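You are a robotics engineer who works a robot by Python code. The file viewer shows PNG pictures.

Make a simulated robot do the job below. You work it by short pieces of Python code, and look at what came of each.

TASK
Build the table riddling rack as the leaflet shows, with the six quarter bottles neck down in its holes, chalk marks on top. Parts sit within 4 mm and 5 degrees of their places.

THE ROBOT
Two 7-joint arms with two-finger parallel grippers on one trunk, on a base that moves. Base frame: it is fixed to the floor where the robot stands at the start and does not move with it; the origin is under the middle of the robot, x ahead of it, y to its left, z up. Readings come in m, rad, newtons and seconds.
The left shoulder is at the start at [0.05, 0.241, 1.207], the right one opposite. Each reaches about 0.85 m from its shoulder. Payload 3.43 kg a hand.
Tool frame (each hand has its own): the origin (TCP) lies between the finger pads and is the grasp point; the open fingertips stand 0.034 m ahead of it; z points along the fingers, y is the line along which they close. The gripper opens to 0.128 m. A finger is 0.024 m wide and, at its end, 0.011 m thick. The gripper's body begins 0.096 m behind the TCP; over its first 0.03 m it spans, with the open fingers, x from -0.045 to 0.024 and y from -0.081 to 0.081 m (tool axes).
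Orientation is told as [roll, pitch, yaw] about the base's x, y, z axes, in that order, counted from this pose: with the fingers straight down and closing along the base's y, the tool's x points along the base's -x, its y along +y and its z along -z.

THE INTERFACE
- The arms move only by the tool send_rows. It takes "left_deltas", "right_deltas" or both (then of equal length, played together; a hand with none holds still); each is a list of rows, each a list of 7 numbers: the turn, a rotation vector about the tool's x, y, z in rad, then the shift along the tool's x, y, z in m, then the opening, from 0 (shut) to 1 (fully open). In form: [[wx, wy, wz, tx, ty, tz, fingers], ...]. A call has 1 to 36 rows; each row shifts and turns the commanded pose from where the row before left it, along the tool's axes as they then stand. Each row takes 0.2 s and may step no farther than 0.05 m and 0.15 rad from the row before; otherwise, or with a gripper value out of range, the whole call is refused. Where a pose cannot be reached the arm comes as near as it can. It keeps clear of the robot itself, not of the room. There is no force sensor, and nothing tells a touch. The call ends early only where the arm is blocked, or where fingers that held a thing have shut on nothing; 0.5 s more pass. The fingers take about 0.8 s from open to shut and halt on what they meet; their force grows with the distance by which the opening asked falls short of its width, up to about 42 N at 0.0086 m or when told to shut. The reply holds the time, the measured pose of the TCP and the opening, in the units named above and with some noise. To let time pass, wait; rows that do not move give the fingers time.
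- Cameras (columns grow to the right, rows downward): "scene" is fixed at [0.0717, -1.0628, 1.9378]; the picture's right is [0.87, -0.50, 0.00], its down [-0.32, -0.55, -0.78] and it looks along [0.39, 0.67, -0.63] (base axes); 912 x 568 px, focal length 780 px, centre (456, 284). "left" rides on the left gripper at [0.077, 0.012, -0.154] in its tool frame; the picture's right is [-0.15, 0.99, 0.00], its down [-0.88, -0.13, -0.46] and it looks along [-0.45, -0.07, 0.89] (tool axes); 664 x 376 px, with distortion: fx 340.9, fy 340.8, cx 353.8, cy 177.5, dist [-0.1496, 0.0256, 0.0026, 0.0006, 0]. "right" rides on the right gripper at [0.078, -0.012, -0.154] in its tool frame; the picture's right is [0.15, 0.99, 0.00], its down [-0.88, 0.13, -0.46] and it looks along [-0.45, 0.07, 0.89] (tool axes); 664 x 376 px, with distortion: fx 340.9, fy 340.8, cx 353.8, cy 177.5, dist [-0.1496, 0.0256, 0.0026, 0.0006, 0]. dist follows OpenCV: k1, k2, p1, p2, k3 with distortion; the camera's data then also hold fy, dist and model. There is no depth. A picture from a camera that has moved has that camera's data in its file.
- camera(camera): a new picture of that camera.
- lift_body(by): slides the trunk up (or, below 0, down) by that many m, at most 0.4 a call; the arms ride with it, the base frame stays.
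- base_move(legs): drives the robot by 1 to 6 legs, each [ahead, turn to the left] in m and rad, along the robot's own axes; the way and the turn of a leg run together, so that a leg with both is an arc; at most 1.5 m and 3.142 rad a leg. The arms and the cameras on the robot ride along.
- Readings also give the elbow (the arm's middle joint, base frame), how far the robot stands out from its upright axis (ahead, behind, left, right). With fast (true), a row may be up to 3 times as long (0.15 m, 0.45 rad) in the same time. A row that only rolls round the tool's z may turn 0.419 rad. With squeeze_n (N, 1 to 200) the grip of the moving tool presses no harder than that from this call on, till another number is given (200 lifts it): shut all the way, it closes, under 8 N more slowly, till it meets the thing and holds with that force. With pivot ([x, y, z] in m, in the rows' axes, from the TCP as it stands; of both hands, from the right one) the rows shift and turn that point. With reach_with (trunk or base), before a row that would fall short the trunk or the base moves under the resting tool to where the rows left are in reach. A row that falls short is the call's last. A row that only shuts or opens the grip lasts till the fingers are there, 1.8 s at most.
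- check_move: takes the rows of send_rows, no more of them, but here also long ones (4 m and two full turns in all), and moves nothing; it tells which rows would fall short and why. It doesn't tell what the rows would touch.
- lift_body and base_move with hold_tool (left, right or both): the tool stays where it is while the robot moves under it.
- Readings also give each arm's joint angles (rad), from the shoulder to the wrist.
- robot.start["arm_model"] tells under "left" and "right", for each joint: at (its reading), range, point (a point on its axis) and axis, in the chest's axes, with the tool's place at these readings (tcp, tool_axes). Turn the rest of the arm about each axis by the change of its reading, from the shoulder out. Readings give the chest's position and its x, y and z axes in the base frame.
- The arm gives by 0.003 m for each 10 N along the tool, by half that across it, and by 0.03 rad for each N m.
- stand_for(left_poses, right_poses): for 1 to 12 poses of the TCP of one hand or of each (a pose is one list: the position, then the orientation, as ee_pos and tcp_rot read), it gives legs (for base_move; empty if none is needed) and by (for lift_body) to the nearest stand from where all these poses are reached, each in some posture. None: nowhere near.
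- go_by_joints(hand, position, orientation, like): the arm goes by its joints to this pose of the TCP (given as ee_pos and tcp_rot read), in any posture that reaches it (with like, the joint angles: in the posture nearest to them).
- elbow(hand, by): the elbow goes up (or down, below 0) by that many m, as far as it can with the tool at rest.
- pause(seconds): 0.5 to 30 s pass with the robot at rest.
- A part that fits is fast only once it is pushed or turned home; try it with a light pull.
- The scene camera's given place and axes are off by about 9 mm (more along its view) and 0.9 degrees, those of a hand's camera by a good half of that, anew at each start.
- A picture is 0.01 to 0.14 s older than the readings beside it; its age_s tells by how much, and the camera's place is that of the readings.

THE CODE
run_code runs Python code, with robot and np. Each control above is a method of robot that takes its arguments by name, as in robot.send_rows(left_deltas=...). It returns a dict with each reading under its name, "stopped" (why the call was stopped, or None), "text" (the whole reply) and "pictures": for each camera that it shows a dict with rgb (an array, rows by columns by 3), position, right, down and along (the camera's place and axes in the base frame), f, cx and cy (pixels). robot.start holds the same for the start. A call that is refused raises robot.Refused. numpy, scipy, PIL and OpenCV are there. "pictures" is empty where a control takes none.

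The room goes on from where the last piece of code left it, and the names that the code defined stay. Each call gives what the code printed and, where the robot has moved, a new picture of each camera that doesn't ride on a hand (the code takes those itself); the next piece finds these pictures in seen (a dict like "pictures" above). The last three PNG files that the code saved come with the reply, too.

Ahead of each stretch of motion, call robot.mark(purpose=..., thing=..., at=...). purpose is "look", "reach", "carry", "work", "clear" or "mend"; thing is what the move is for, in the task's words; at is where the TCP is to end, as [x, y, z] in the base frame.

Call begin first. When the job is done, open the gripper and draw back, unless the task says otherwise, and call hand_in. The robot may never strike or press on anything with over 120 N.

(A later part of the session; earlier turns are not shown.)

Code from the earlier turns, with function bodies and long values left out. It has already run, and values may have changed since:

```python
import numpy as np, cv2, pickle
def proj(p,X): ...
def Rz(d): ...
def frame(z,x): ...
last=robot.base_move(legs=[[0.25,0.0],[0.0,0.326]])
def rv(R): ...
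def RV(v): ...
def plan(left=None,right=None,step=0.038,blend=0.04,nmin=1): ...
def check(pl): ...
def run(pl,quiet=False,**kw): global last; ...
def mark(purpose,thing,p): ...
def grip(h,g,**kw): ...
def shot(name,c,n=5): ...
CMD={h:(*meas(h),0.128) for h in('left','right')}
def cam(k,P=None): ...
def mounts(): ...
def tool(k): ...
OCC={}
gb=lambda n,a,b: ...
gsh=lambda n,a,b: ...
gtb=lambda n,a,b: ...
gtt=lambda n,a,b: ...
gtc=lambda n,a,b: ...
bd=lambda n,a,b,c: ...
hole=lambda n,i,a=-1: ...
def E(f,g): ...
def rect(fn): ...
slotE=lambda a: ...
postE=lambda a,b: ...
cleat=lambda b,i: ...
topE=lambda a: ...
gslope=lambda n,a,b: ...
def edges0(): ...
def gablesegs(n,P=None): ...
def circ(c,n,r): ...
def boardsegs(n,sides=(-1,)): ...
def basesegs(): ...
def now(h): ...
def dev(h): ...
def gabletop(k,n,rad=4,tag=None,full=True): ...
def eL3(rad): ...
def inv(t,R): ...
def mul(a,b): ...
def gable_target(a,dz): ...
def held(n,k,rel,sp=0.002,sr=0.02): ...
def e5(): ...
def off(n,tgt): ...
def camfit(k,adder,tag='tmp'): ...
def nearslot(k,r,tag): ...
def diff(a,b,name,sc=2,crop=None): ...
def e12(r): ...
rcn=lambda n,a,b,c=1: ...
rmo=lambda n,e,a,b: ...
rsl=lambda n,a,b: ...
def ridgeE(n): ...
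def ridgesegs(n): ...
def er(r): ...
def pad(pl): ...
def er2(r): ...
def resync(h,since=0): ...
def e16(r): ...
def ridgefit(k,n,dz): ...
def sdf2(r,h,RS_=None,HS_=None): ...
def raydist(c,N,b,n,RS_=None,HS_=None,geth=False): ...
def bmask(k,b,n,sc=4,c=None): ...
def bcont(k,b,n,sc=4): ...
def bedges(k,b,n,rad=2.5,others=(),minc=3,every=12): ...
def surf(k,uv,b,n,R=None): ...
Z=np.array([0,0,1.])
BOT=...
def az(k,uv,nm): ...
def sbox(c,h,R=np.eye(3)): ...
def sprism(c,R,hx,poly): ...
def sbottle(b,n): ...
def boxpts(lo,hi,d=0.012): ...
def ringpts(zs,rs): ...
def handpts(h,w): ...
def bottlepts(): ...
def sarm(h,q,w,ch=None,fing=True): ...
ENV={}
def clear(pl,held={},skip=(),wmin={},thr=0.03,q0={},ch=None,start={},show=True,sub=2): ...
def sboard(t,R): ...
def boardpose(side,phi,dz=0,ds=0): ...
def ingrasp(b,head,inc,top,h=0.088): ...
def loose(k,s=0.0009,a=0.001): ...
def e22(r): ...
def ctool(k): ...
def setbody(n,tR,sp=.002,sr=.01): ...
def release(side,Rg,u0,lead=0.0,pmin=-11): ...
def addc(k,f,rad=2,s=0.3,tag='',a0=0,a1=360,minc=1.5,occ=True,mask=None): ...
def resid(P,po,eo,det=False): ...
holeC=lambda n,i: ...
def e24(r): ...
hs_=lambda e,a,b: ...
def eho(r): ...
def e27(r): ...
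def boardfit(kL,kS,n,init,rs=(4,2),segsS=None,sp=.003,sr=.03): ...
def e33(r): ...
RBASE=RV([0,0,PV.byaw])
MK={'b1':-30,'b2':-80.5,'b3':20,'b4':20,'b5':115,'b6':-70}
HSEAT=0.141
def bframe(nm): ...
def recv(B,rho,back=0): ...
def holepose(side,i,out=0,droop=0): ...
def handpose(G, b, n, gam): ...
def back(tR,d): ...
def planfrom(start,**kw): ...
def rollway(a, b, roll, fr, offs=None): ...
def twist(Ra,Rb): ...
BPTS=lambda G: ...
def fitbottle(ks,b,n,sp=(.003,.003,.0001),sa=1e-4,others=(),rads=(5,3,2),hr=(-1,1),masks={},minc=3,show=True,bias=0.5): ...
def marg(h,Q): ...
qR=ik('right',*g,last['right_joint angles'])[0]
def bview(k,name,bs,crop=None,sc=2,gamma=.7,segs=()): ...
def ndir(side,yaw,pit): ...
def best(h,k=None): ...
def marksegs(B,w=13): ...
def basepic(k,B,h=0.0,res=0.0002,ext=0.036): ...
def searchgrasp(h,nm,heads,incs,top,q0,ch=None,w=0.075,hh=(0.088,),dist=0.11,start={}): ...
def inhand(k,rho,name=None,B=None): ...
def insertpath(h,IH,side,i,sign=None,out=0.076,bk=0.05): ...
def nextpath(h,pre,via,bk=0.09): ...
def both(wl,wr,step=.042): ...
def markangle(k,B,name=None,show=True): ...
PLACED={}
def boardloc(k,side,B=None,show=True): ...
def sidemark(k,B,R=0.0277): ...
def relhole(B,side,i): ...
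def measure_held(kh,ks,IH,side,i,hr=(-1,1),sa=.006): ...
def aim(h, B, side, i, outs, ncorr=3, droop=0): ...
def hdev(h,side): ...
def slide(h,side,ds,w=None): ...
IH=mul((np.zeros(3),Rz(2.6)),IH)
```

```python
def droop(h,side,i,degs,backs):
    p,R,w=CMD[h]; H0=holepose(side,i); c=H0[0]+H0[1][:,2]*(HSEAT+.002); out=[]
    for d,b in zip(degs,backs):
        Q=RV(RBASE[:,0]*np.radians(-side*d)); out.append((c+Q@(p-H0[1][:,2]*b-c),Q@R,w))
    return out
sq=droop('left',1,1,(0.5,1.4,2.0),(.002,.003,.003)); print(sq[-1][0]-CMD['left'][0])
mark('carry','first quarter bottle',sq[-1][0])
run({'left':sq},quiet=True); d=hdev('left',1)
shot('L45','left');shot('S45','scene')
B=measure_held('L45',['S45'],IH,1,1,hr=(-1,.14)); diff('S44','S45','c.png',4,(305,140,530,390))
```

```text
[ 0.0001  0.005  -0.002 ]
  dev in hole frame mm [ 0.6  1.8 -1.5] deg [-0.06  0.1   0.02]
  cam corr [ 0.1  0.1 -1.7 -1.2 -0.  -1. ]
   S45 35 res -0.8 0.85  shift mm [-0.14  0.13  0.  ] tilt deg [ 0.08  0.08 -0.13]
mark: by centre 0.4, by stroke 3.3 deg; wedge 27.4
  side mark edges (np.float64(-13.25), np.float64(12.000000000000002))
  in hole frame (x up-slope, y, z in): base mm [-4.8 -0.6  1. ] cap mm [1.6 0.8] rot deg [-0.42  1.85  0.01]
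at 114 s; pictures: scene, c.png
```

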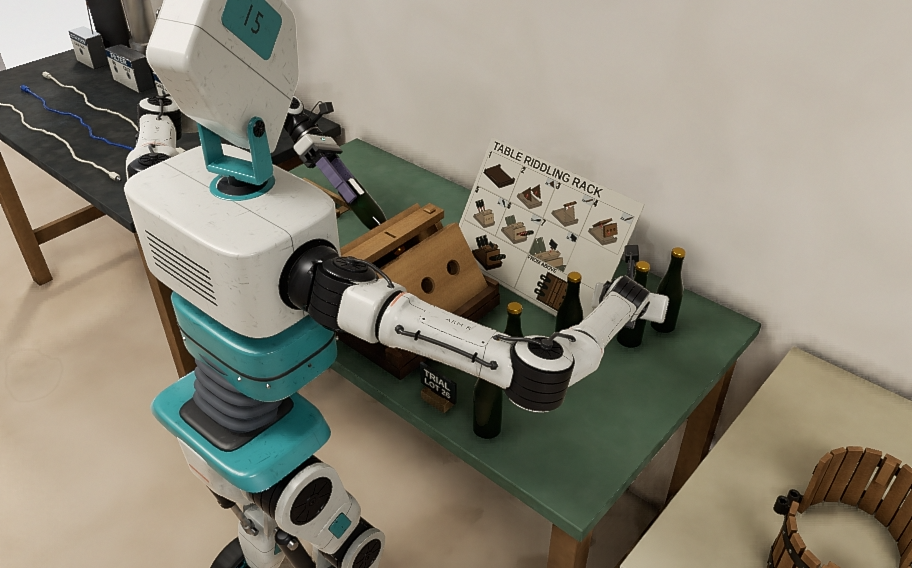

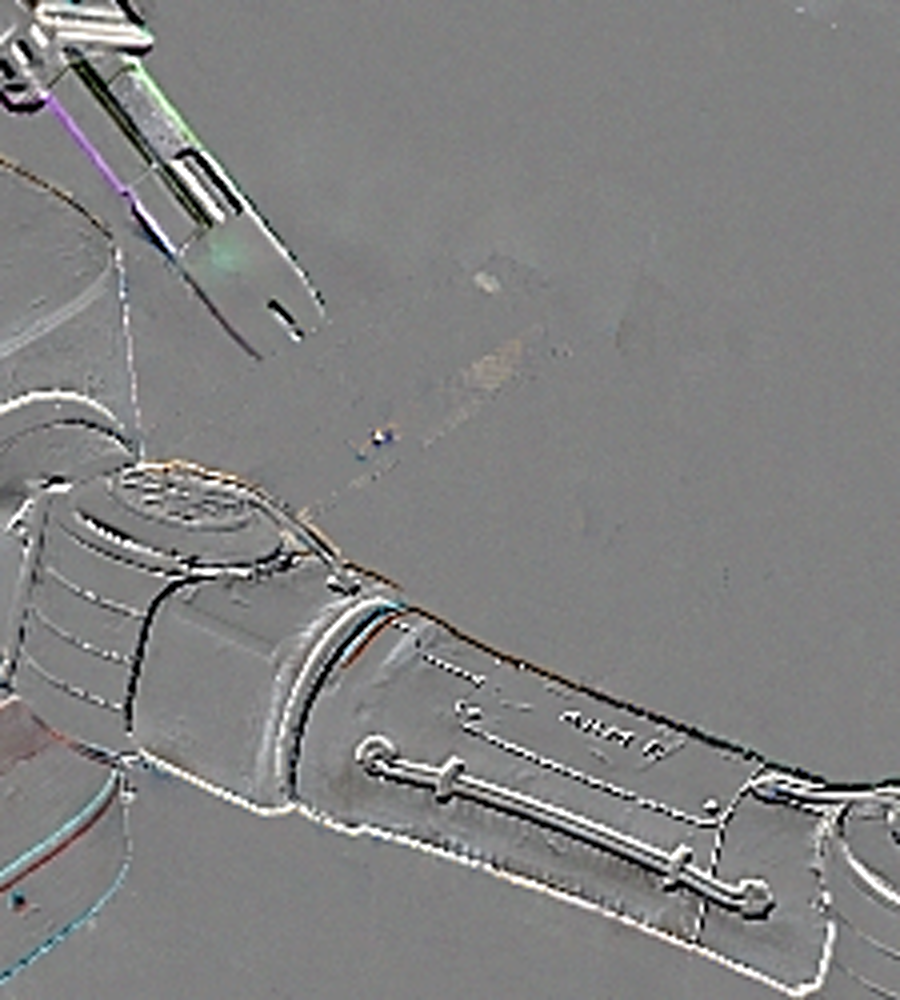

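```python
sq=droop('left',1,1,(0.8,1.8),(0,0))
run({'left':sq},quiet=True); d=hdev('left',1)
shot('L46','left');shot('S46','scene')
B=measure_held('L46',['S46'],IH,1,1,hr=(-1,.14)); diff('S45','S46','c.png',4,(305,140,530,390))
```

```text
dev in hole frame mm [ 0.3  1.8 -1.6] deg [-0.11 -0.16 -0.01]
  cam corr [ 0.4  0.4  0.1 -1.7  0.4 -3.1]
   S46 34 res -0.64 0.9  shift mm [-0.1   0.11  0.03] tilt deg [ 0.05  0.05 -0.09]
mark: by centre 0.5, by stroke 3.3 deg; wedge 27.5
  side mark edges (np.float64(-13.0), np.float64(12.000000000000002))
  in hole frame (x up-slope, y, z in): base mm [-8.7 -0.5  0.6] cap mm [3.3 0.6] rot deg [-0.31  3.42 -0.05]
at 114 s; pictures: scene, c.png
```

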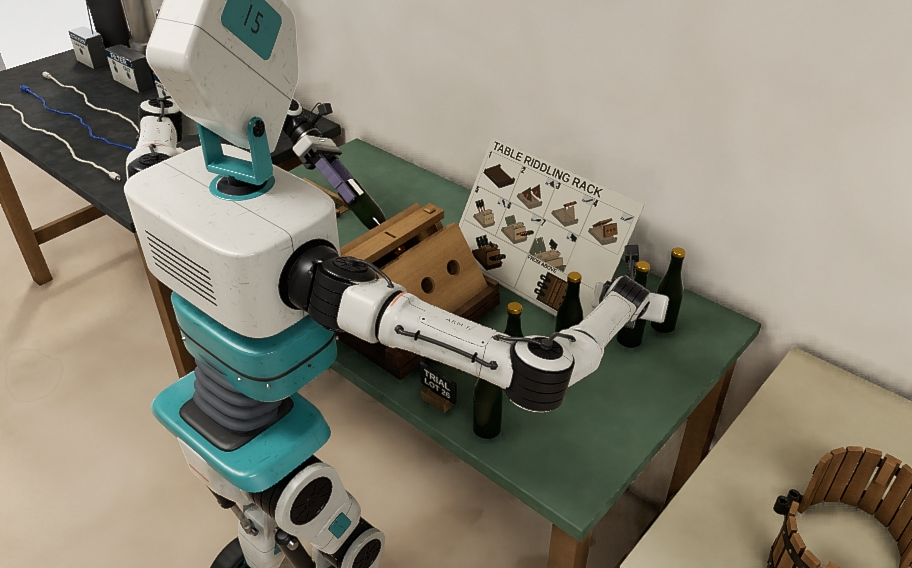

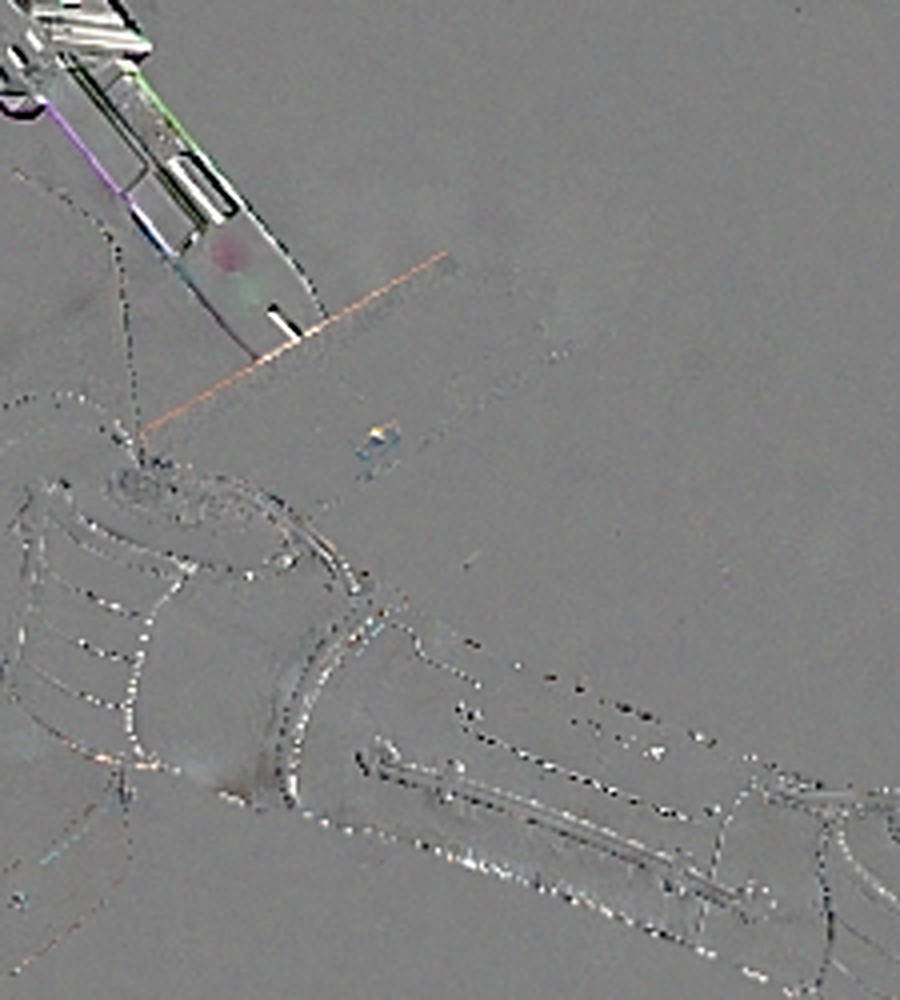

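```python
mark('clear','first quarter bottle',back(CMD['left'],0.07)[0])
grip('left',0.076)
shot('L47','left');shot('S47','scene')
def measure_free(kh,ks,B,side,i):
    boardloc(kh,side,B)
    b_,n_=fitbottle([kh]+ks,B[0],B[1][:,2],sp=.0015,sa=.008,rads=(4,2.5),hr=(-1,.14),others=[(x[0],x[1][:,2]) for x in PLACED.values()])
    B=(b_,frame(n_,Z)); a=markangle(kh,B)[0]; e=sidemark(kh,B,.0273); print('  side mark edges',e); B=(B[0],B[1]@Rz((a+np.mean(e))/2)); relhole(B,side,i); return B
B=measure_free('L47',['S47'],B,1,1); diff('S40','S47','c.png',4,(305,140,530,390))
bview('L47','a.png',[(B[0],B[1][:,2])],(200,0,620,280),3,segs=boardsegs('BL')+marksegs((B[0],frame(B[1][:,2],Z))))
```

```text
left p [0.7368 0.1702 0.9781] err mm [-0.2  1.  -1.5] rot deg [-0.14 -0.2  -0.09] w 0.0757 
   q [1.396, 1.045, -1.649, 1.288, 2.62, -1.258, 2.105] elb [0.4541 0.4225 1.1745]
  t 115.6 chest [ 0.2372 -0.0804  1.207 ] stopped None
  cam corr [ 0.8  1.3 -0.9 -1.1 -0.1  0.4]
   L47 9 res -0.55 0.32   S47 33 res -0.28 1.0  shift mm [-0.48  0.33  0.55] tilt deg [ 0.02  0.03 -0.05]
mark: by centre -2.4, by stroke 2.9 deg; wedge 27.1
  side mark edges (np.float64(-13.0), np.float64(13.75))
  in hole frame (x up-slope, y, z in): base mm [-8.4 -0.  -0. ] cap mm [3.5 1.3] rot deg [-0.39  3.4  -0.77]
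at 116 s; pictures: scene, c.png, a.png
```

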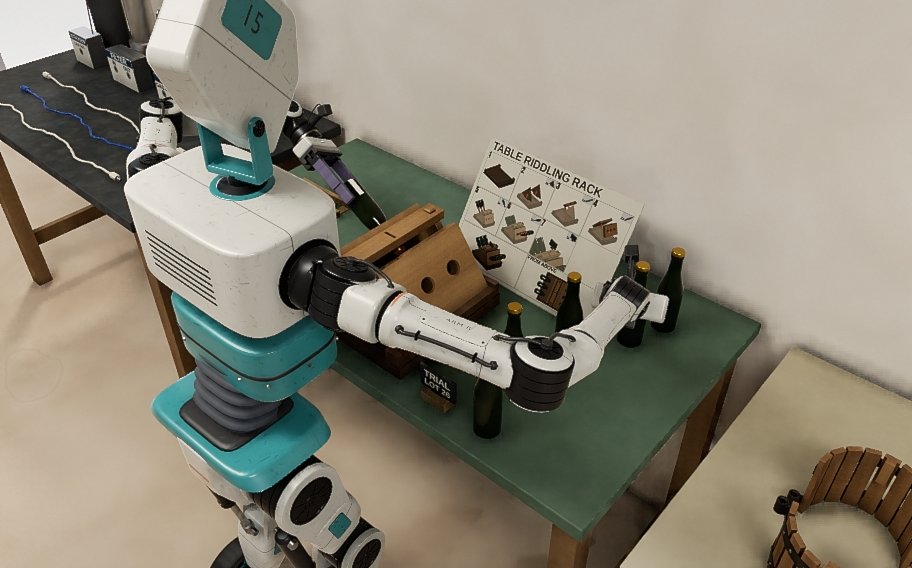

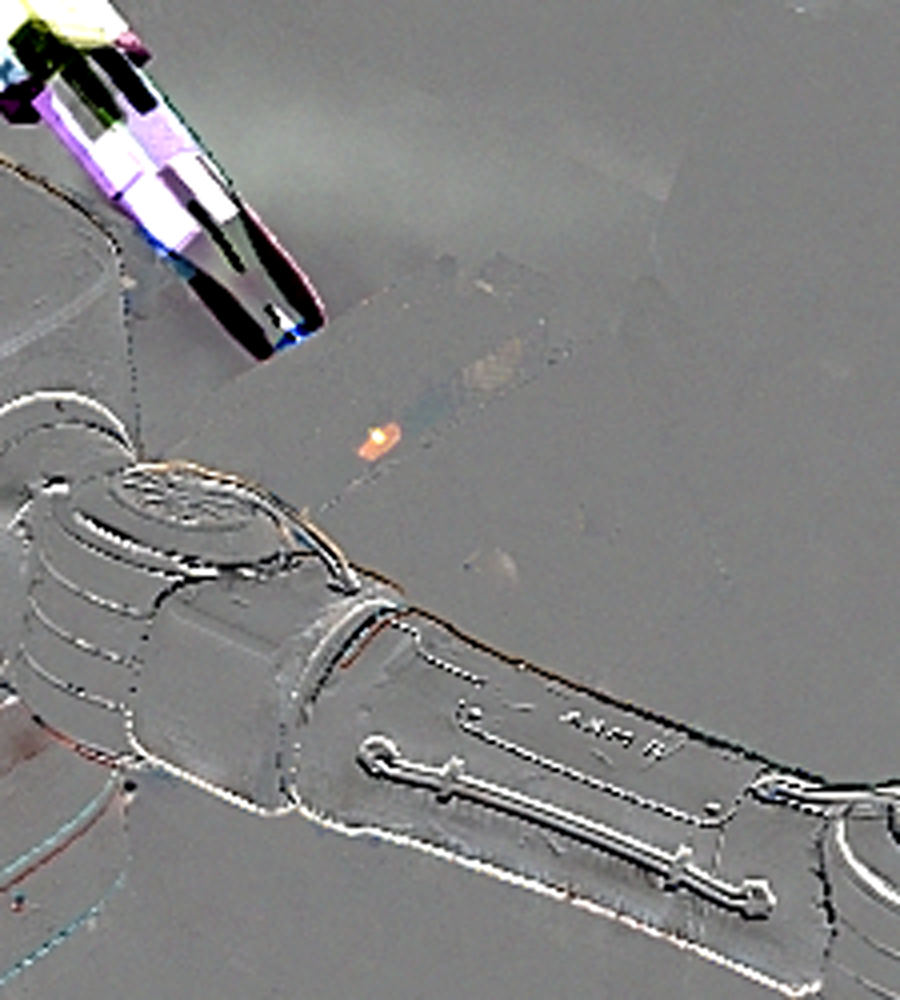

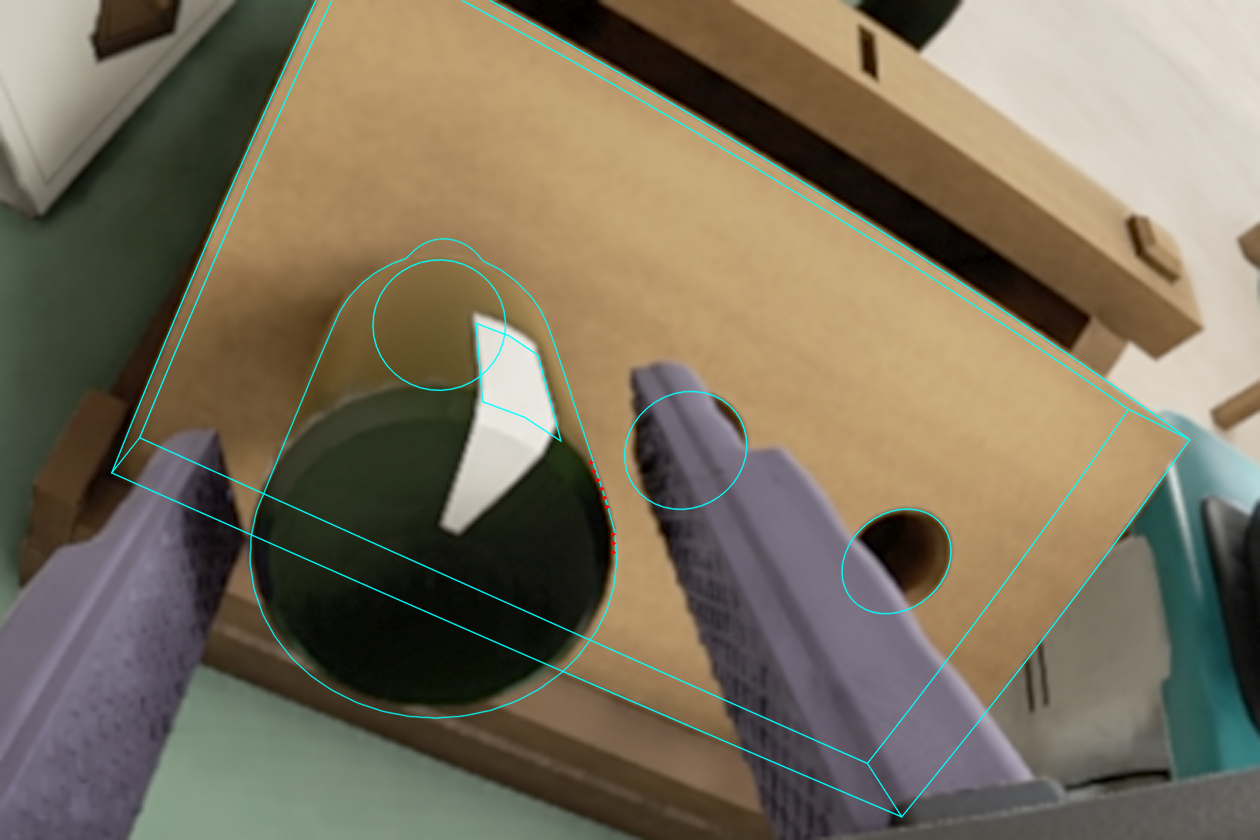

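```python
_bl=boardloc
def boardloc(k,side,B=None,show=True):
    OCC.pop(k,None); _bl(k,side,B,show); OCC.pop(k,None)
B=measure_free('L47',['S47'],B,1,1)
PLACED['b6']=B; ENV['p6']=sbottle(B[0],B[1][:,2]); BOT0=dict(BOT); BOT.pop('b6')
shot('R47','right')
b_,_=fitbottle(['R47','R40','S36'],BOT['b4'],Z,others=[(BOT['b5'],Z)]); BOT['b4']=b_
print('dev',(best('right')[0]-CMD['right'][0])*1e3)
g=ingrasp(BOT['b4'],21,49,True)
pl=plan(right=[(*g,0.072)],left=[(*back(CMD['left'],0.075),0.08)],step=0.022)
clear(pl); tx=check(pl); assert 'every row' in tx
mark('reach','second quarter bottle',g[0])
run(pl); shot('R48','right'); shot('L48','left'); shot('S48','scene')
b_,_=fitbottle(['R48'],BOT['b4'],Z,others=[(BOT['b5'],Z)]); print('in tool',(b_+[0,0,.088]-tool('R48')[0])@tool('R48')[1])
sv=PLACED.pop('b6'); B=measure_free('L48',['S48'],B,1,1); PLACED['b6']=B
bview('R48','b.png',[(b_,Z)],sc=1.5);bview('L48','a.png',[(B[0],B[1][:,2])],(200,0,620,280),2.5,segs=boardsegs('BL')+marksegs((B[0],frame(B[1][:,2],Z))))
```

```text
cam corr [ 0.8  1.3 -0.9 -1.1 -0.1  0.4]
   L47 111 res -0.82 0.74   S47 33 res -0.45 0.94  shift mm [ 0.51 -1.34  0.18] tilt deg [ 0.98 -0.16  0.23]
mark: by centre 0.1, by stroke 3.2 deg; wedge 27.4
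  side mark edges (np.float64(-12.25), np.float64(14.250000000000002))
  in hole frame (x up-slope, y, z in): base mm [-7.5 -0.6  1. ] cap mm [ 0.9 -0.2] rot deg [-0.08  2.42  0.62]
   R47 94 res -0.64 0.9   R40 94 res -0.45 0.82   S36 53 res -0.69 0.61  shift mm [-0.29  0.16 -0.01] tilt deg [ 0.  0. -0.]
dev [0.9216 1.287  1.2424]
left maxerr 0.0001 q [ 1.46  1.08 -1.63  1.13  2.62 -1.47  2.08] margins [1.5  1.44 0.92 1.09 0.24 0.54 0.89] elb [0.445 0.427 1.188]
right maxerr 0.0002 q [ 1.09  1.05 -1.37  1.16 -1.27  0.48 -0.56] margins [1.82 1.21 1.18 1.01 1.54 1.48 2.44] elb [ 0.445 -0.58   1.132]
  clear: r.fing-b4 8mm@7; l.fing-p6 9mm@0.5; r.fing-b5 10mm@7; r.body-b3 17mm@7; r.fing-leaflet 18mm@7 | rows 7
left p [0.737  0.2335 1.0183] err mm [-1.3  0.3 -0.3] rot deg [-0.14 -0.2  -0.09] w 0.0787 
   q [1.452, 1.086, -1.609, 1.138, 2.616, -1.471, 2.086] elb [0.4449 0.4262 1.186 ]
right p [ 0.8971 -0.5052  0.8877] err mm [-0.9 -0.9 -0.6] rot deg [-0.07  0.29 -0.03] w 0.0713 
   q [1.117, 1.054, -1.407, 1.154, -1.246, 0.476, -0.567] elb [ 0.4509 -0.5802  1.1366]
  t 117.6 chest [ 0.238  -0.0806  1.2069] stopped None
   R48 67 res -0.52 0.77  shift mm [ 1.24 -1.44 -0.01] tilt deg [ 0.  0. -0.]
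in tool [ 0.0003  0.0005 -0.0005]
L48 t.hole0 edge n 9 mean 0.55 sd 0.57
  cam corr [ 0.8  1.  -0.2 -0.7  0.  -1.1]
   L48 77 res -0.71 0.59   S48 34 res -0.54 0.7  shift mm [-0.25  0.42  0.5 ] tilt deg [ 0.44 -0.13  0.19]
mark: by centre 0.1, by stroke 1.9 deg; wedge 26.0
  side mark edges (np.float64(-12.000000000000002), np.float64(14.999999999999998))
  in hole frame (x up-slope, y, z in): base mm [-7.3 -0.3  0.4] cap mm [-0.4 -0.7] rot deg [0.14 1.98 0.69]
at 118 s; pictures: scene, b.png, a.png
```

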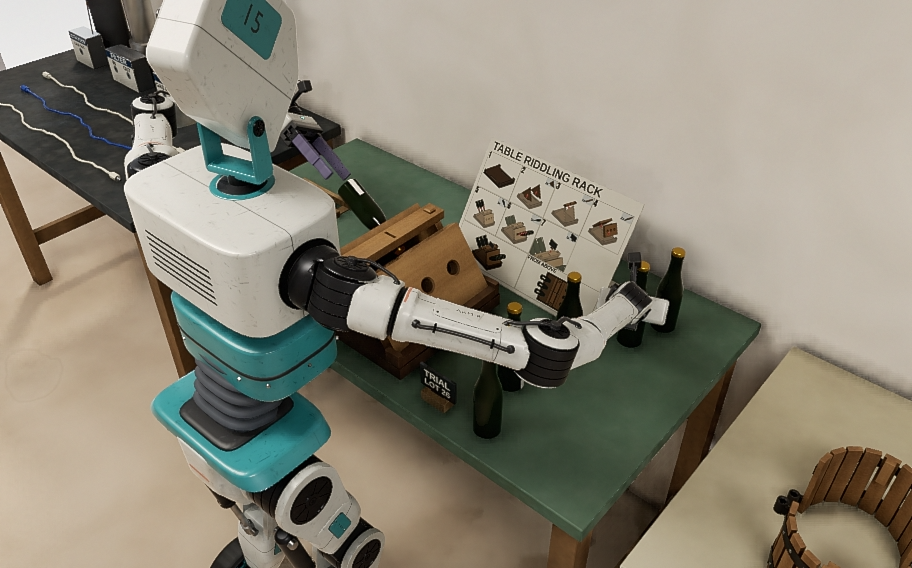

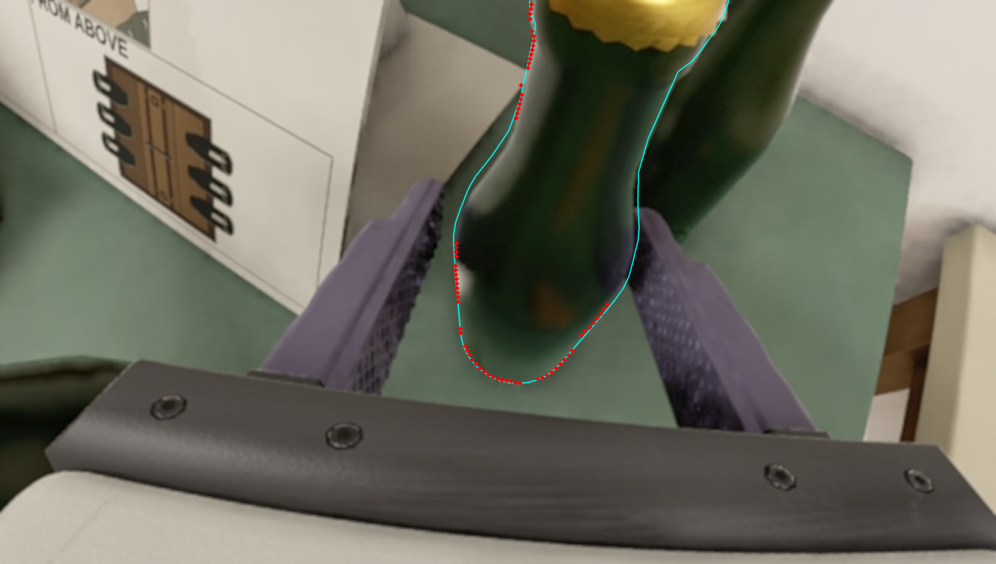

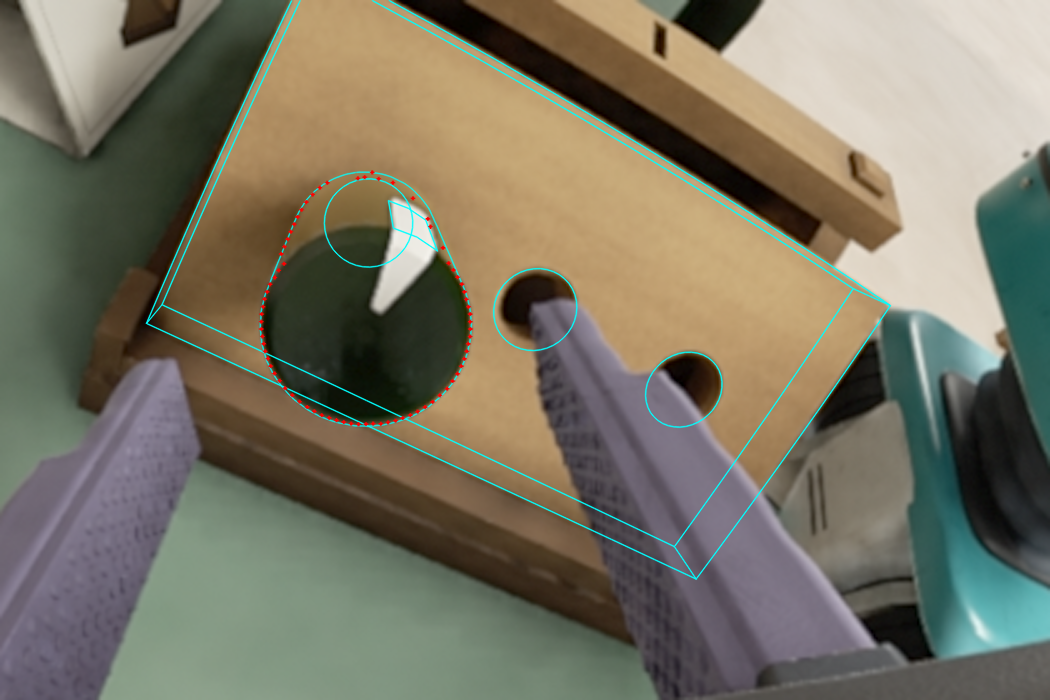

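```python
MK['b4']=-10; MK['b3']=35
def offer(giver,nm,g,H,theta,lift,via,side,liftR=None):
    rcv='left' if giver=='right' else 'right'
    G=mul(inv(*bframe(nm)),g); gh=mul(H,G)
    wg=([(g[0]+lift,g[1] if liftR is None else liftR@g[1],0),(via,g[1]@RV(rv(g[1].T@gh[1])*.4),0),(*gh,0)],[.05,.1])
    b=(*recv((H[0],frame(H[1][:,2],Z)),theta,.085),0.08); a=CMD[rcv]
    th0=np.degrees(np.arctan2(*(frame(a[1][:,2],Z).T@a[1])[1::-1,0])); tw=twist(a[1],b[1]); print('theta now %.0f twist %.0f'%(th0,tw))
    wr=(rollway(a,b,tw,[.4,1],[(0,side*.07,.045),(0,0,0)]),[.12])
    pl=both(*((wr,wg) if giver=='right' else (wg,wr)),step=.041)
    qq,res=clear(pl,held={giver:BPTS(G)},wmin={giver:.0544},skip=[nm]); tx=check(pl); print(tx)
    return pl,G,gh,'every row' in tx
grip('right',0.0); assert 0.051<last['right_grip_width']<0.057
G=mul(inv(*bframe('b4')),g); H=handpose(G,(.70,0.0,1.18),ndir(1,15,28),30)
pl,G,gh,ok=offer('right','b4',g,H,5,[-0.015,-0.025,0.17],[0.82,-0.49,1.18],1)
```

```text
right p [ 0.8971 -0.5051  0.8876] err mm [-0.9 -0.8 -0.7] rot deg [-0.    0.32  0.05] w 0.0543 
   q [1.117, 1.054, -1.407, 1.154, -1.246, 0.476, -0.567] elb [ 0.4509 -0.5802  1.1366]
  t 118.7 chest [ 0.238  -0.0806  1.2069] stopped None
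theta now -37 twist 34
left maxerr 0.0001 q [ 1.78  1.21 -1.43  1.94  2.38 -0.94  2.38] margins [1.18 1.28 0.96 0.57 0.25 0.53 0.62] elb [0.407 0.446 1.236]
right maxerr 0.0001 q [ 1.46  0.86 -1.45  1.85 -0.73  0.54  1.72] margins [1.23 1.26 1.12 0.66 1.51 0.47 1.28] elb [ 0.509 -0.541  1.185]
  clear: r.held-table 4mm@0.5; r.fing-b5 15mm@0.5; r.body-b3 19mm@0.5; r.fing-leaflet 26mm@0.5 | rows 24
every row is in reach
at 119 s; pictures: scene
```

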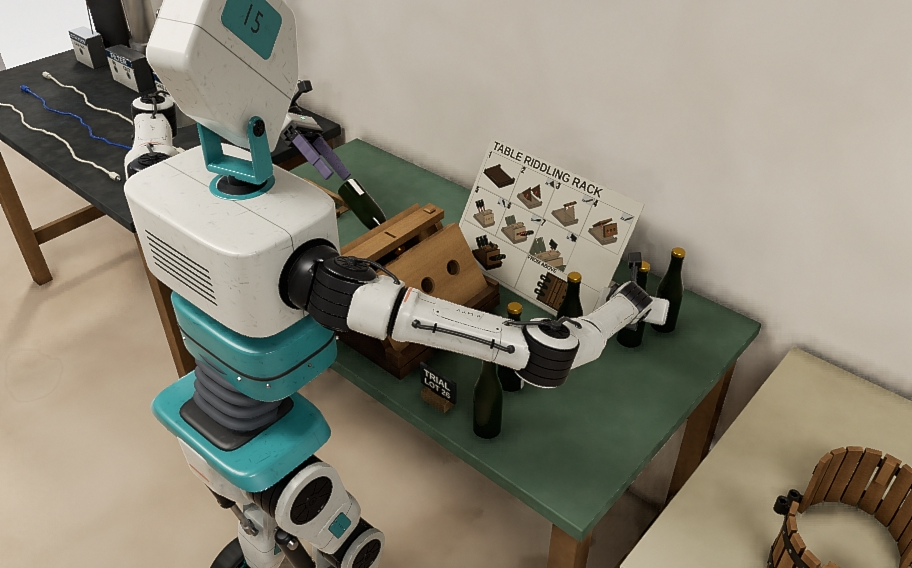

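```python
CN=[50]
def shots(*cs):
    CN[0]+=1; ks=[c[0].upper()+str(CN[0]) for c in cs]
    for k,c in zip(ks,cs): shot(k,c)
    return ks
def look_offered(giver,G):
    rcv='left' if giver=='right' else 'right'
    kr,kg,ks=shots(rcv,giver,'scene'); mounts()
    Hm=mul(best(giver),inv(*G))
    b_,n_=fitbottle([kr,ks,kg],Hm[0],Hm[1][:,2],sp=.0015,sa=.005,rads=(3,2))
    b2,_=fitbottle([kr],b_,n_,sp=.001,sa=.0005,rads=(3,2),bias=.6)
    Hm=(b2,frame(n_,Z)); a_,d_=markangle(kr,Hm); Hm=(b2,Hm[1]@Rz(a_))
    lp,lR=tool(kr); rho=np.degrees(np.arctan2(*(Hm[1].T@lR)[1::-1,0])); print('mark from top %.0f rho %.0f'%(a_,rho),'bottle in tool',(Hm[0]-lp)@lR,Hm[1][:,2]@lR)
    bview(kr,'a.png',[(Hm[0],Hm[1][:,2])],sc=1.6,segs=marksegs(Hm))
    return Hm,rho,kr
mark('carry','second quarter bottle',gh[0]); ENV.pop('b4'); BOT.pop('b4')
run(pl)
Hm,rho,kr=look_offered('right',G)
```

```text
left p [0.6829 0.0642 1.2145] err mm [-0.4  2.   0.2] rot deg [ 0.   -0.07 -0.09] w 0.0787 
   q [1.745, 1.211, -1.384, 1.941, 2.367, -0.956, 2.389] elb [0.4097 0.4459 1.2321]
right p [ 0.7198 -0.0747  1.1368] err mm [-0.3  0.3 -1.9] rot deg [-0.21  0.33  0.36] w 0.0543 
   q [1.452, 0.859, -1.433, 1.85, -0.738, 0.555, 1.728] elb [ 0.5091 -0.5399  1.1832]
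  t 123.9 chest [ 0.2377 -0.0803  1.2073] stopped None
   L51 55 res -0.11 0.53   S51 53 res -0.35 0.83   R51 76 res -0.27 0.95  shift mm [-0.53 -2.34  0.66] tilt deg [-0.21 -0.13  0.14]
   L51 55 res -0.06 0.37  shift mm [-0.12 -0.04  0.55] tilt deg [-0.  0. -0.]
mark: by centre -169.5, by stroke -169.4 deg; wedge 21.8
mark from top -169 rho 175 bottle in tool [-0.001   0.0006  0.0765] [ 0.0046 -0.0037  1.    ]
at 124 s; pictures: scene, a.png
```

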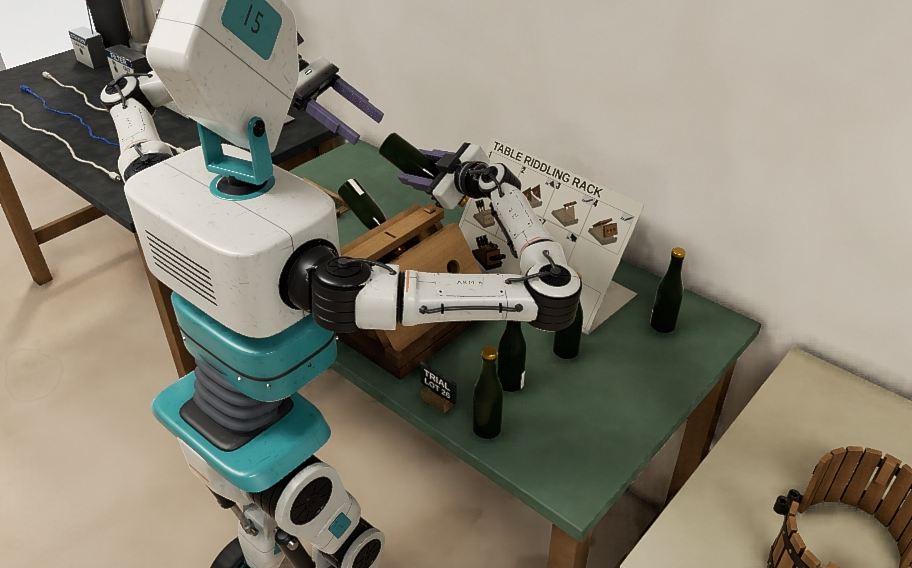

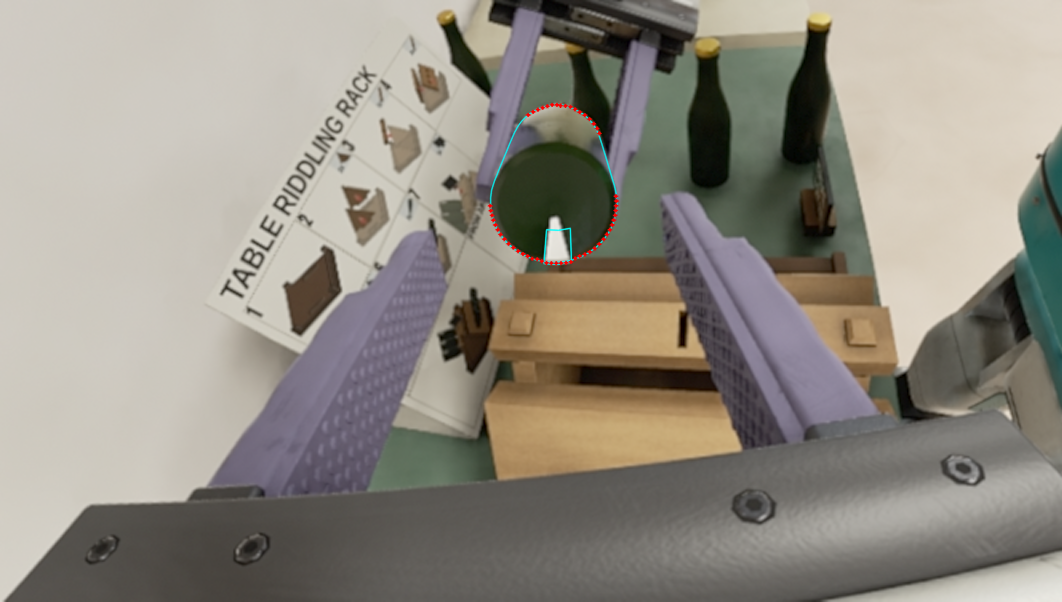

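```python
HR=0.005
def take(rcv,Hm,rho,kr,thing,rho2=None):
    giver='left' if rcv=='right' else 'right'
    lp,lR=tool(kr); tp,tR=recv(Hm,rho if rho2 is None else rho2); tp=tp+0.5*(CMD[rcv][0]-best(rcv)[0])+(best(rcv)[0]-lp)
    pl=plan(**{rcv:[(tp,tR,0.072)]},step=0.024); clear(pl,wmin={giver:.0544}); assert 'every row' in check(pl)
    mark('reach',thing,tp); run(pl,quiet=True); k,=shots(rcv)
    b_,n_=fitbottle([k],Hm[0],Hm[1][:,2],sp=.0015,sa=.003,rads=(5,3,2),bias=.7); lp,lR=tool(k); d=(b_-lp)@lR; print('in tool',d,n_@lR)
    bview(k,'b.png',[(b_,n_)],(200,40,520,260),2.5)
    assert abs(d[0])<0.004 and abs(d[1])<0.005
    p,R,w=CMD[rcv]
    if abs(d[1])>0.0015: p=p+R[:,1]*d[1]; run({rcv:[(p,R,0.066),(p,R,0.0)]})
    else: grip(rcv,0.0)
    assert 0.051<last[rcv+'_grip_width']<0.057
    mark('clear',thing,back(CMD[giver],0.1)[0]); grip(giver,0.085,quiet=True)
    k,=shots(rcv); return k
def inhand(k,rho,name=None):
    t_=tool(k); B=mul(t_,inv(np.array([0,0,HR]),Rz(rho)))
    b_,n_=fitbottle([k],B[0],B[1][:,2],sp=.001,sa=.004,rads=(4,2.5),bias=0.7)
    B=(b_,frame(n_,B[1][:,0])); a_,d_=markangle(k,B,name); B=(B[0],B[1]@Rz(a_))
    rel=mul(inv(*B),t_); print('tool in bottle',rel[0],'axis in tool',n_@t_[1],'rho %.1f'%np.degrees(np.arctan2(rel[1][1,0],rel[1][0,0]))); return rel
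k=take('left',Hm,rho,kr,'second quarter bottle')
IH=inhand(k,rho,'m.png')
searchgrasp('right','b5',(-12,-5,2),(50,56),True,qR)
```

```text
left maxerr 0.0001 q [ 1.7   1.04 -1.47  1.97  2.21 -0.74  2.49] margins [1.22 1.36 1.09 0.54 0.5  1.06 0.51] elb [0.454 0.421 1.232]
  clear: l.fing-other 15mm@6 | rows 6
   L52 72 res -0.63 0.66  shift mm [ 0.36  0.39 -0.22] tilt deg [ 0.    0.01 -0.02]
in tool [ 0.0004 -0.0002 -0.0047] [-0.0009  0.001   1.    ]
left p [ 0.6999 -0.0048  1.175 ] err mm [-1.2  1.6 -0.7] rot deg [-0.15  0.2  -0.04] w 0.0541 
   q [1.717, 1.049, -1.487, 1.972, 2.225, -0.74, 2.487] elb [0.4524 0.4201 1.2333]
  t 126.9 chest [ 0.2378 -0.0804  1.207 ] stopped None
   L53 77 res -0.78 0.86  shift mm [-0.63 -0.67 -0.21] tilt deg [-0.02  0.03 -0.06]
mark: by centre 1.6, by stroke 1.0 deg; wedge 21.7
tool in bottle [0.0002 0.0008 0.0045] axis in tool [0.0003 0.0013 1.    ] rho 173.1
b5 -12 50 0.088 err 0.000 [ 1.28  0.74 -1.63  0.85 -2.15  0.47  0.76] ('body', 'b3') 10
b5 -12 56 0.088 err 0.000 [ 1.22  0.78 -1.58  0.92 -2.49  0.41  1.05] ('body', 'b3') 2
b5 -5 50 0.088 err 0.000 [ 1.3   0.76 -1.67  0.81 -1.83  0.37  0.39] ('body', 'b3') 6
b5 -5 56 0.088 err 0.000 [ 1.28  0.79 -1.72  0.88 -2.17  0.25  0.76] ('body', 'b3') 3
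b5 2 50 0.088 err 0.000 [ 1.26  0.76 -1.58  0.73 -1.45  0.38 -0.13] ('body', 'b3') 26
b5 2 56 0.088 err 0.000 [ 1.27  0.8  -1.72  0.8  -1.37  0.19 -0.11] ('body', 'b3') 26
at 128 s; pictures: scene, b.png, m.png
```

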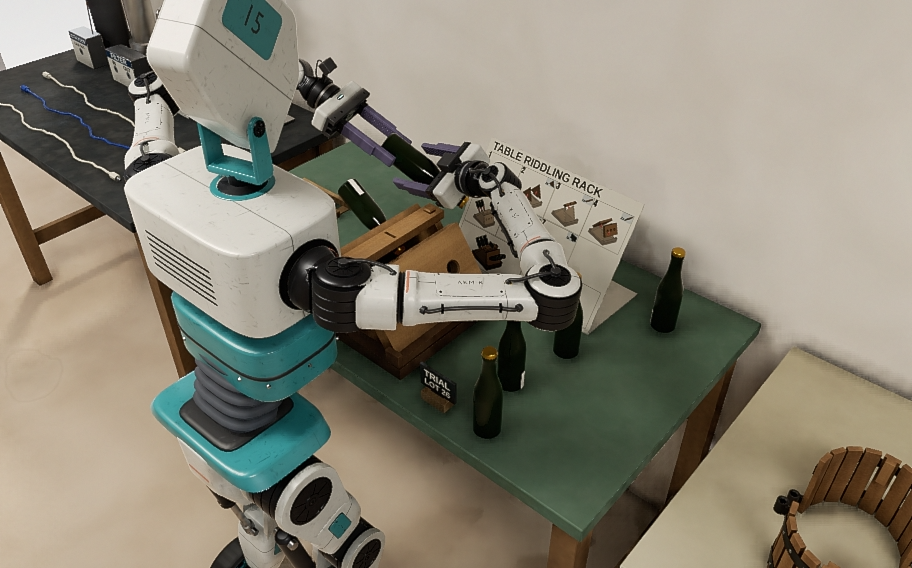

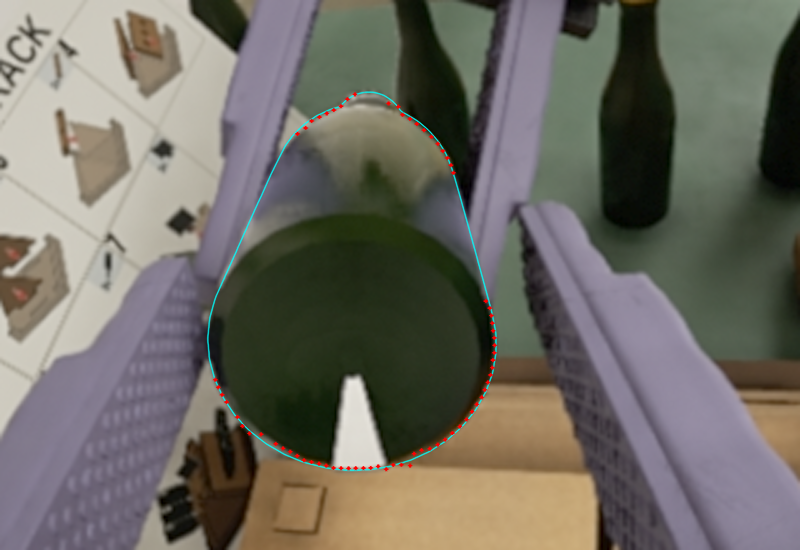

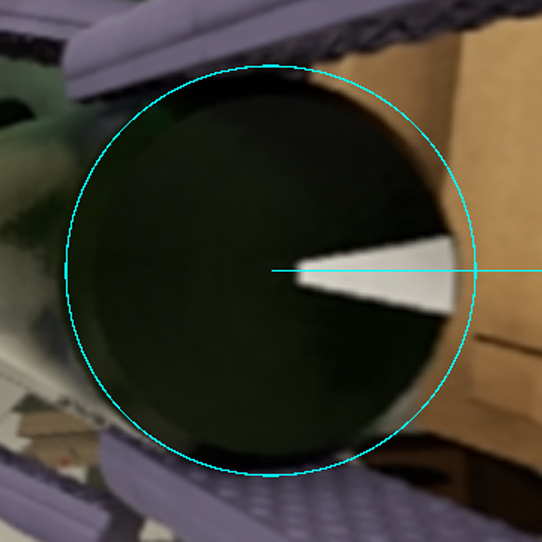

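```python
IH=(np.array([0,0,0.0046]),Rz(173.8))
g5=ingrasp(BOT['b5'],4,50,True); pre5=(*back(g5,0.10),0.08)
pl=both(insertpath('left',IH,1,0,sign=1,bk=0.055),nextpath('right',pre5,[0.80,-0.47,1.15]))
qq,_=clear(pl,held={'left':BPTS(IH)},wmin={'left':.054}); tx=check(pl); print(tx)
clear(planfrom({'right':pre5,'left':pl['left'][-1]},right=[(*g5,0.08)],left=[(*mul(holepose(1,0),IH),0.064)]),start={'right':pre5,'left':pl['left'][-1]},q0=qq,wmin={'left':.064});
```

```text
twist 177
left maxerr 0.0001 q [ 1.18  1.37 -1.22  1.57  2.45 -1.42 -1.39] margins [1.24 1.18 1.08 0.54 0.36 0.57 0.52] elb [0.36  0.462 1.183]
right maxerr 0.0002 q [ 1.31  1.14 -1.53  1.32 -1.84  0.5   0.27] margins [1.27 1.27 1.04 0.63 1.02 0.6  1.28] elb [ 0.437 -0.592  1.17 ]
  clear: l.held-BL 15mm@26; l.held-other 15mm@1; r.fing-other 23mm@0.5; l.fing-other 23mm@0.5; l.held-p6 26mm@24.5 | rows 26
every row is in reach
left maxerr 0.0000 q [ 1.11  1.31 -1.27  1.7   2.4  -1.2  -1.35] margins [1.79 1.2  1.3  0.81 0.42 0.61 1.61] elb [0.374 0.457 1.169]
right maxerr 0.0001 q [ 1.2   0.75 -1.42  0.7  -1.45  0.44 -0.27] margins [1.66 1.15 1.03 0.67 1.04 1.52 2.73] elb [ 0.517 -0.516  1.123]
  clear: l.fing-p6 10mm@4; r.fing-b5 13mm@3 | rows 4
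at 128 s; pictures: scene
```

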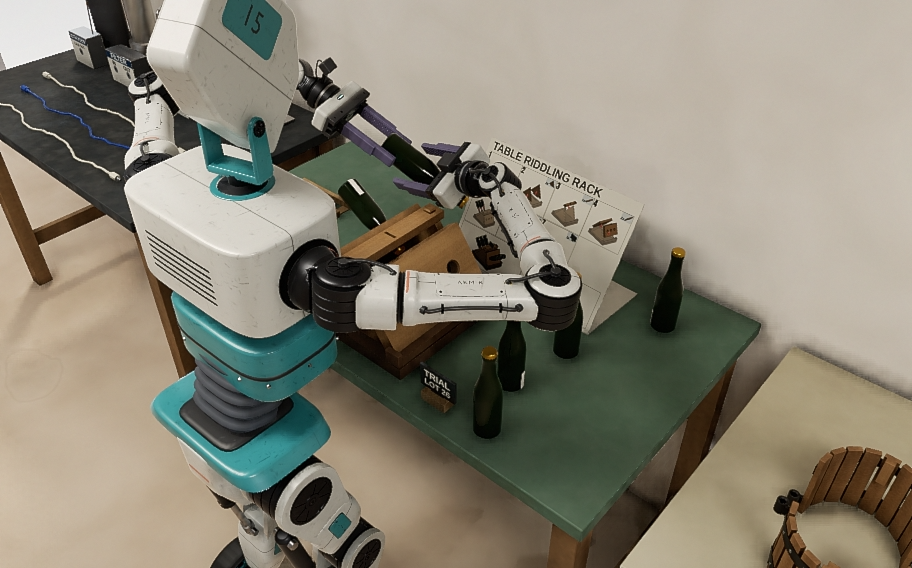

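```python
def measure_held(kh,ks,IH,side,i,hr=(-1,1),sa=.004):
    boardloc(kh,side,mul(tool(kh),inv(*IH))); B=mul(ctool(kh),inv(*IH))
    b_,n_=fitbottle([kh]+ks,B[0],B[1][:,2],sp=.0003,sa=sa,rads=(2.5,2),hr=hr,others=[(x[0],x[1][:,2]) for x in PLACED.values()],bias=.7)
    B=(b_,frame(n_,B[1][:,0])); markangle(kh,B); print('  side mark edges hand',np.round(sidemark(kh,B,.0273),1),'scene',[np.round(sidemark(k,B,.0275),1) for k in ks]); relhole(B,side,i); return B
def sview(k,name,B,sc=6,m=45):
    c=proj(cam(k),B[0]+B[1][:,2]*.1).astype(int); bview(k,name,[(B[0],B[1][:,2])],(c[0]-m-20,c[1]-m,c[0]+m+20,c[1]+m),sc,segs=marksegs(B))
mark('carry','second quarter bottle',mul(holepose(1,0),IH)[0])
run(pl); kl,kr,ks=shots('left','right','scene'); mounts(); hdev('left',1)
B=measure_held(kl,[ks],IH,1,0)
bview(kl,'a.png',[(B[0],B[1][:,2])],(130,0,560,270),3,segs=boardsegs('BL'));sview(ks,'c.png',B)
```

```text
left p [0.655  0.2362 1.0345] err mm [-1.   1.  -1.5] rot deg [-0.21  0.13 -0.06] w 0.0541 
   q [1.194, 1.372, -1.236, 1.571, 2.456, -1.417, -1.395] elb [0.3586 0.4627 1.1858]
right p [ 0.9074 -0.5428  0.952 ] err mm [-0.5 -0.9 -0.5] rot deg [-0.22  0.42 -0.02] w 0.0794 
   q [1.332, 1.134, -1.555, 1.318, -1.827, 0.499, 0.264] elb [ 0.4381 -0.5914  1.1716]
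  t 134.0 chest [ 0.2378 -0.0802  1.2072] stopped None
  dev in hole frame mm [-0.4  0.4 -0.3] deg [-0.05  0.2  -0.1 ]
L54 t.long1 edge n 7 mean -0.23 sd 0.81
  cam corr [-1.5  1.4 -1.1  0.7 -1.2 -0. ]
   L54 75 res -0.56 0.78   S54 31 res -0.68 0.55  shift mm [ 0.05  0.12 -0.21] tilt deg [ 0.06 -0.04  0.05]
mark: by centre -1.2, by stroke 0.1 deg; wedge 22.0
  side mark edges hand [-4.5  9.5] scene [array([-16. ,  12.5])]
  in hole frame (x up-slope, y, z in): base mm [ -1.1   1.4 -77. ] cap mm [-0.8  1.3] rot deg [ 0.03  0.08 -0.1 ]
at 134 s; pictures: scene, a.png, c.png
```

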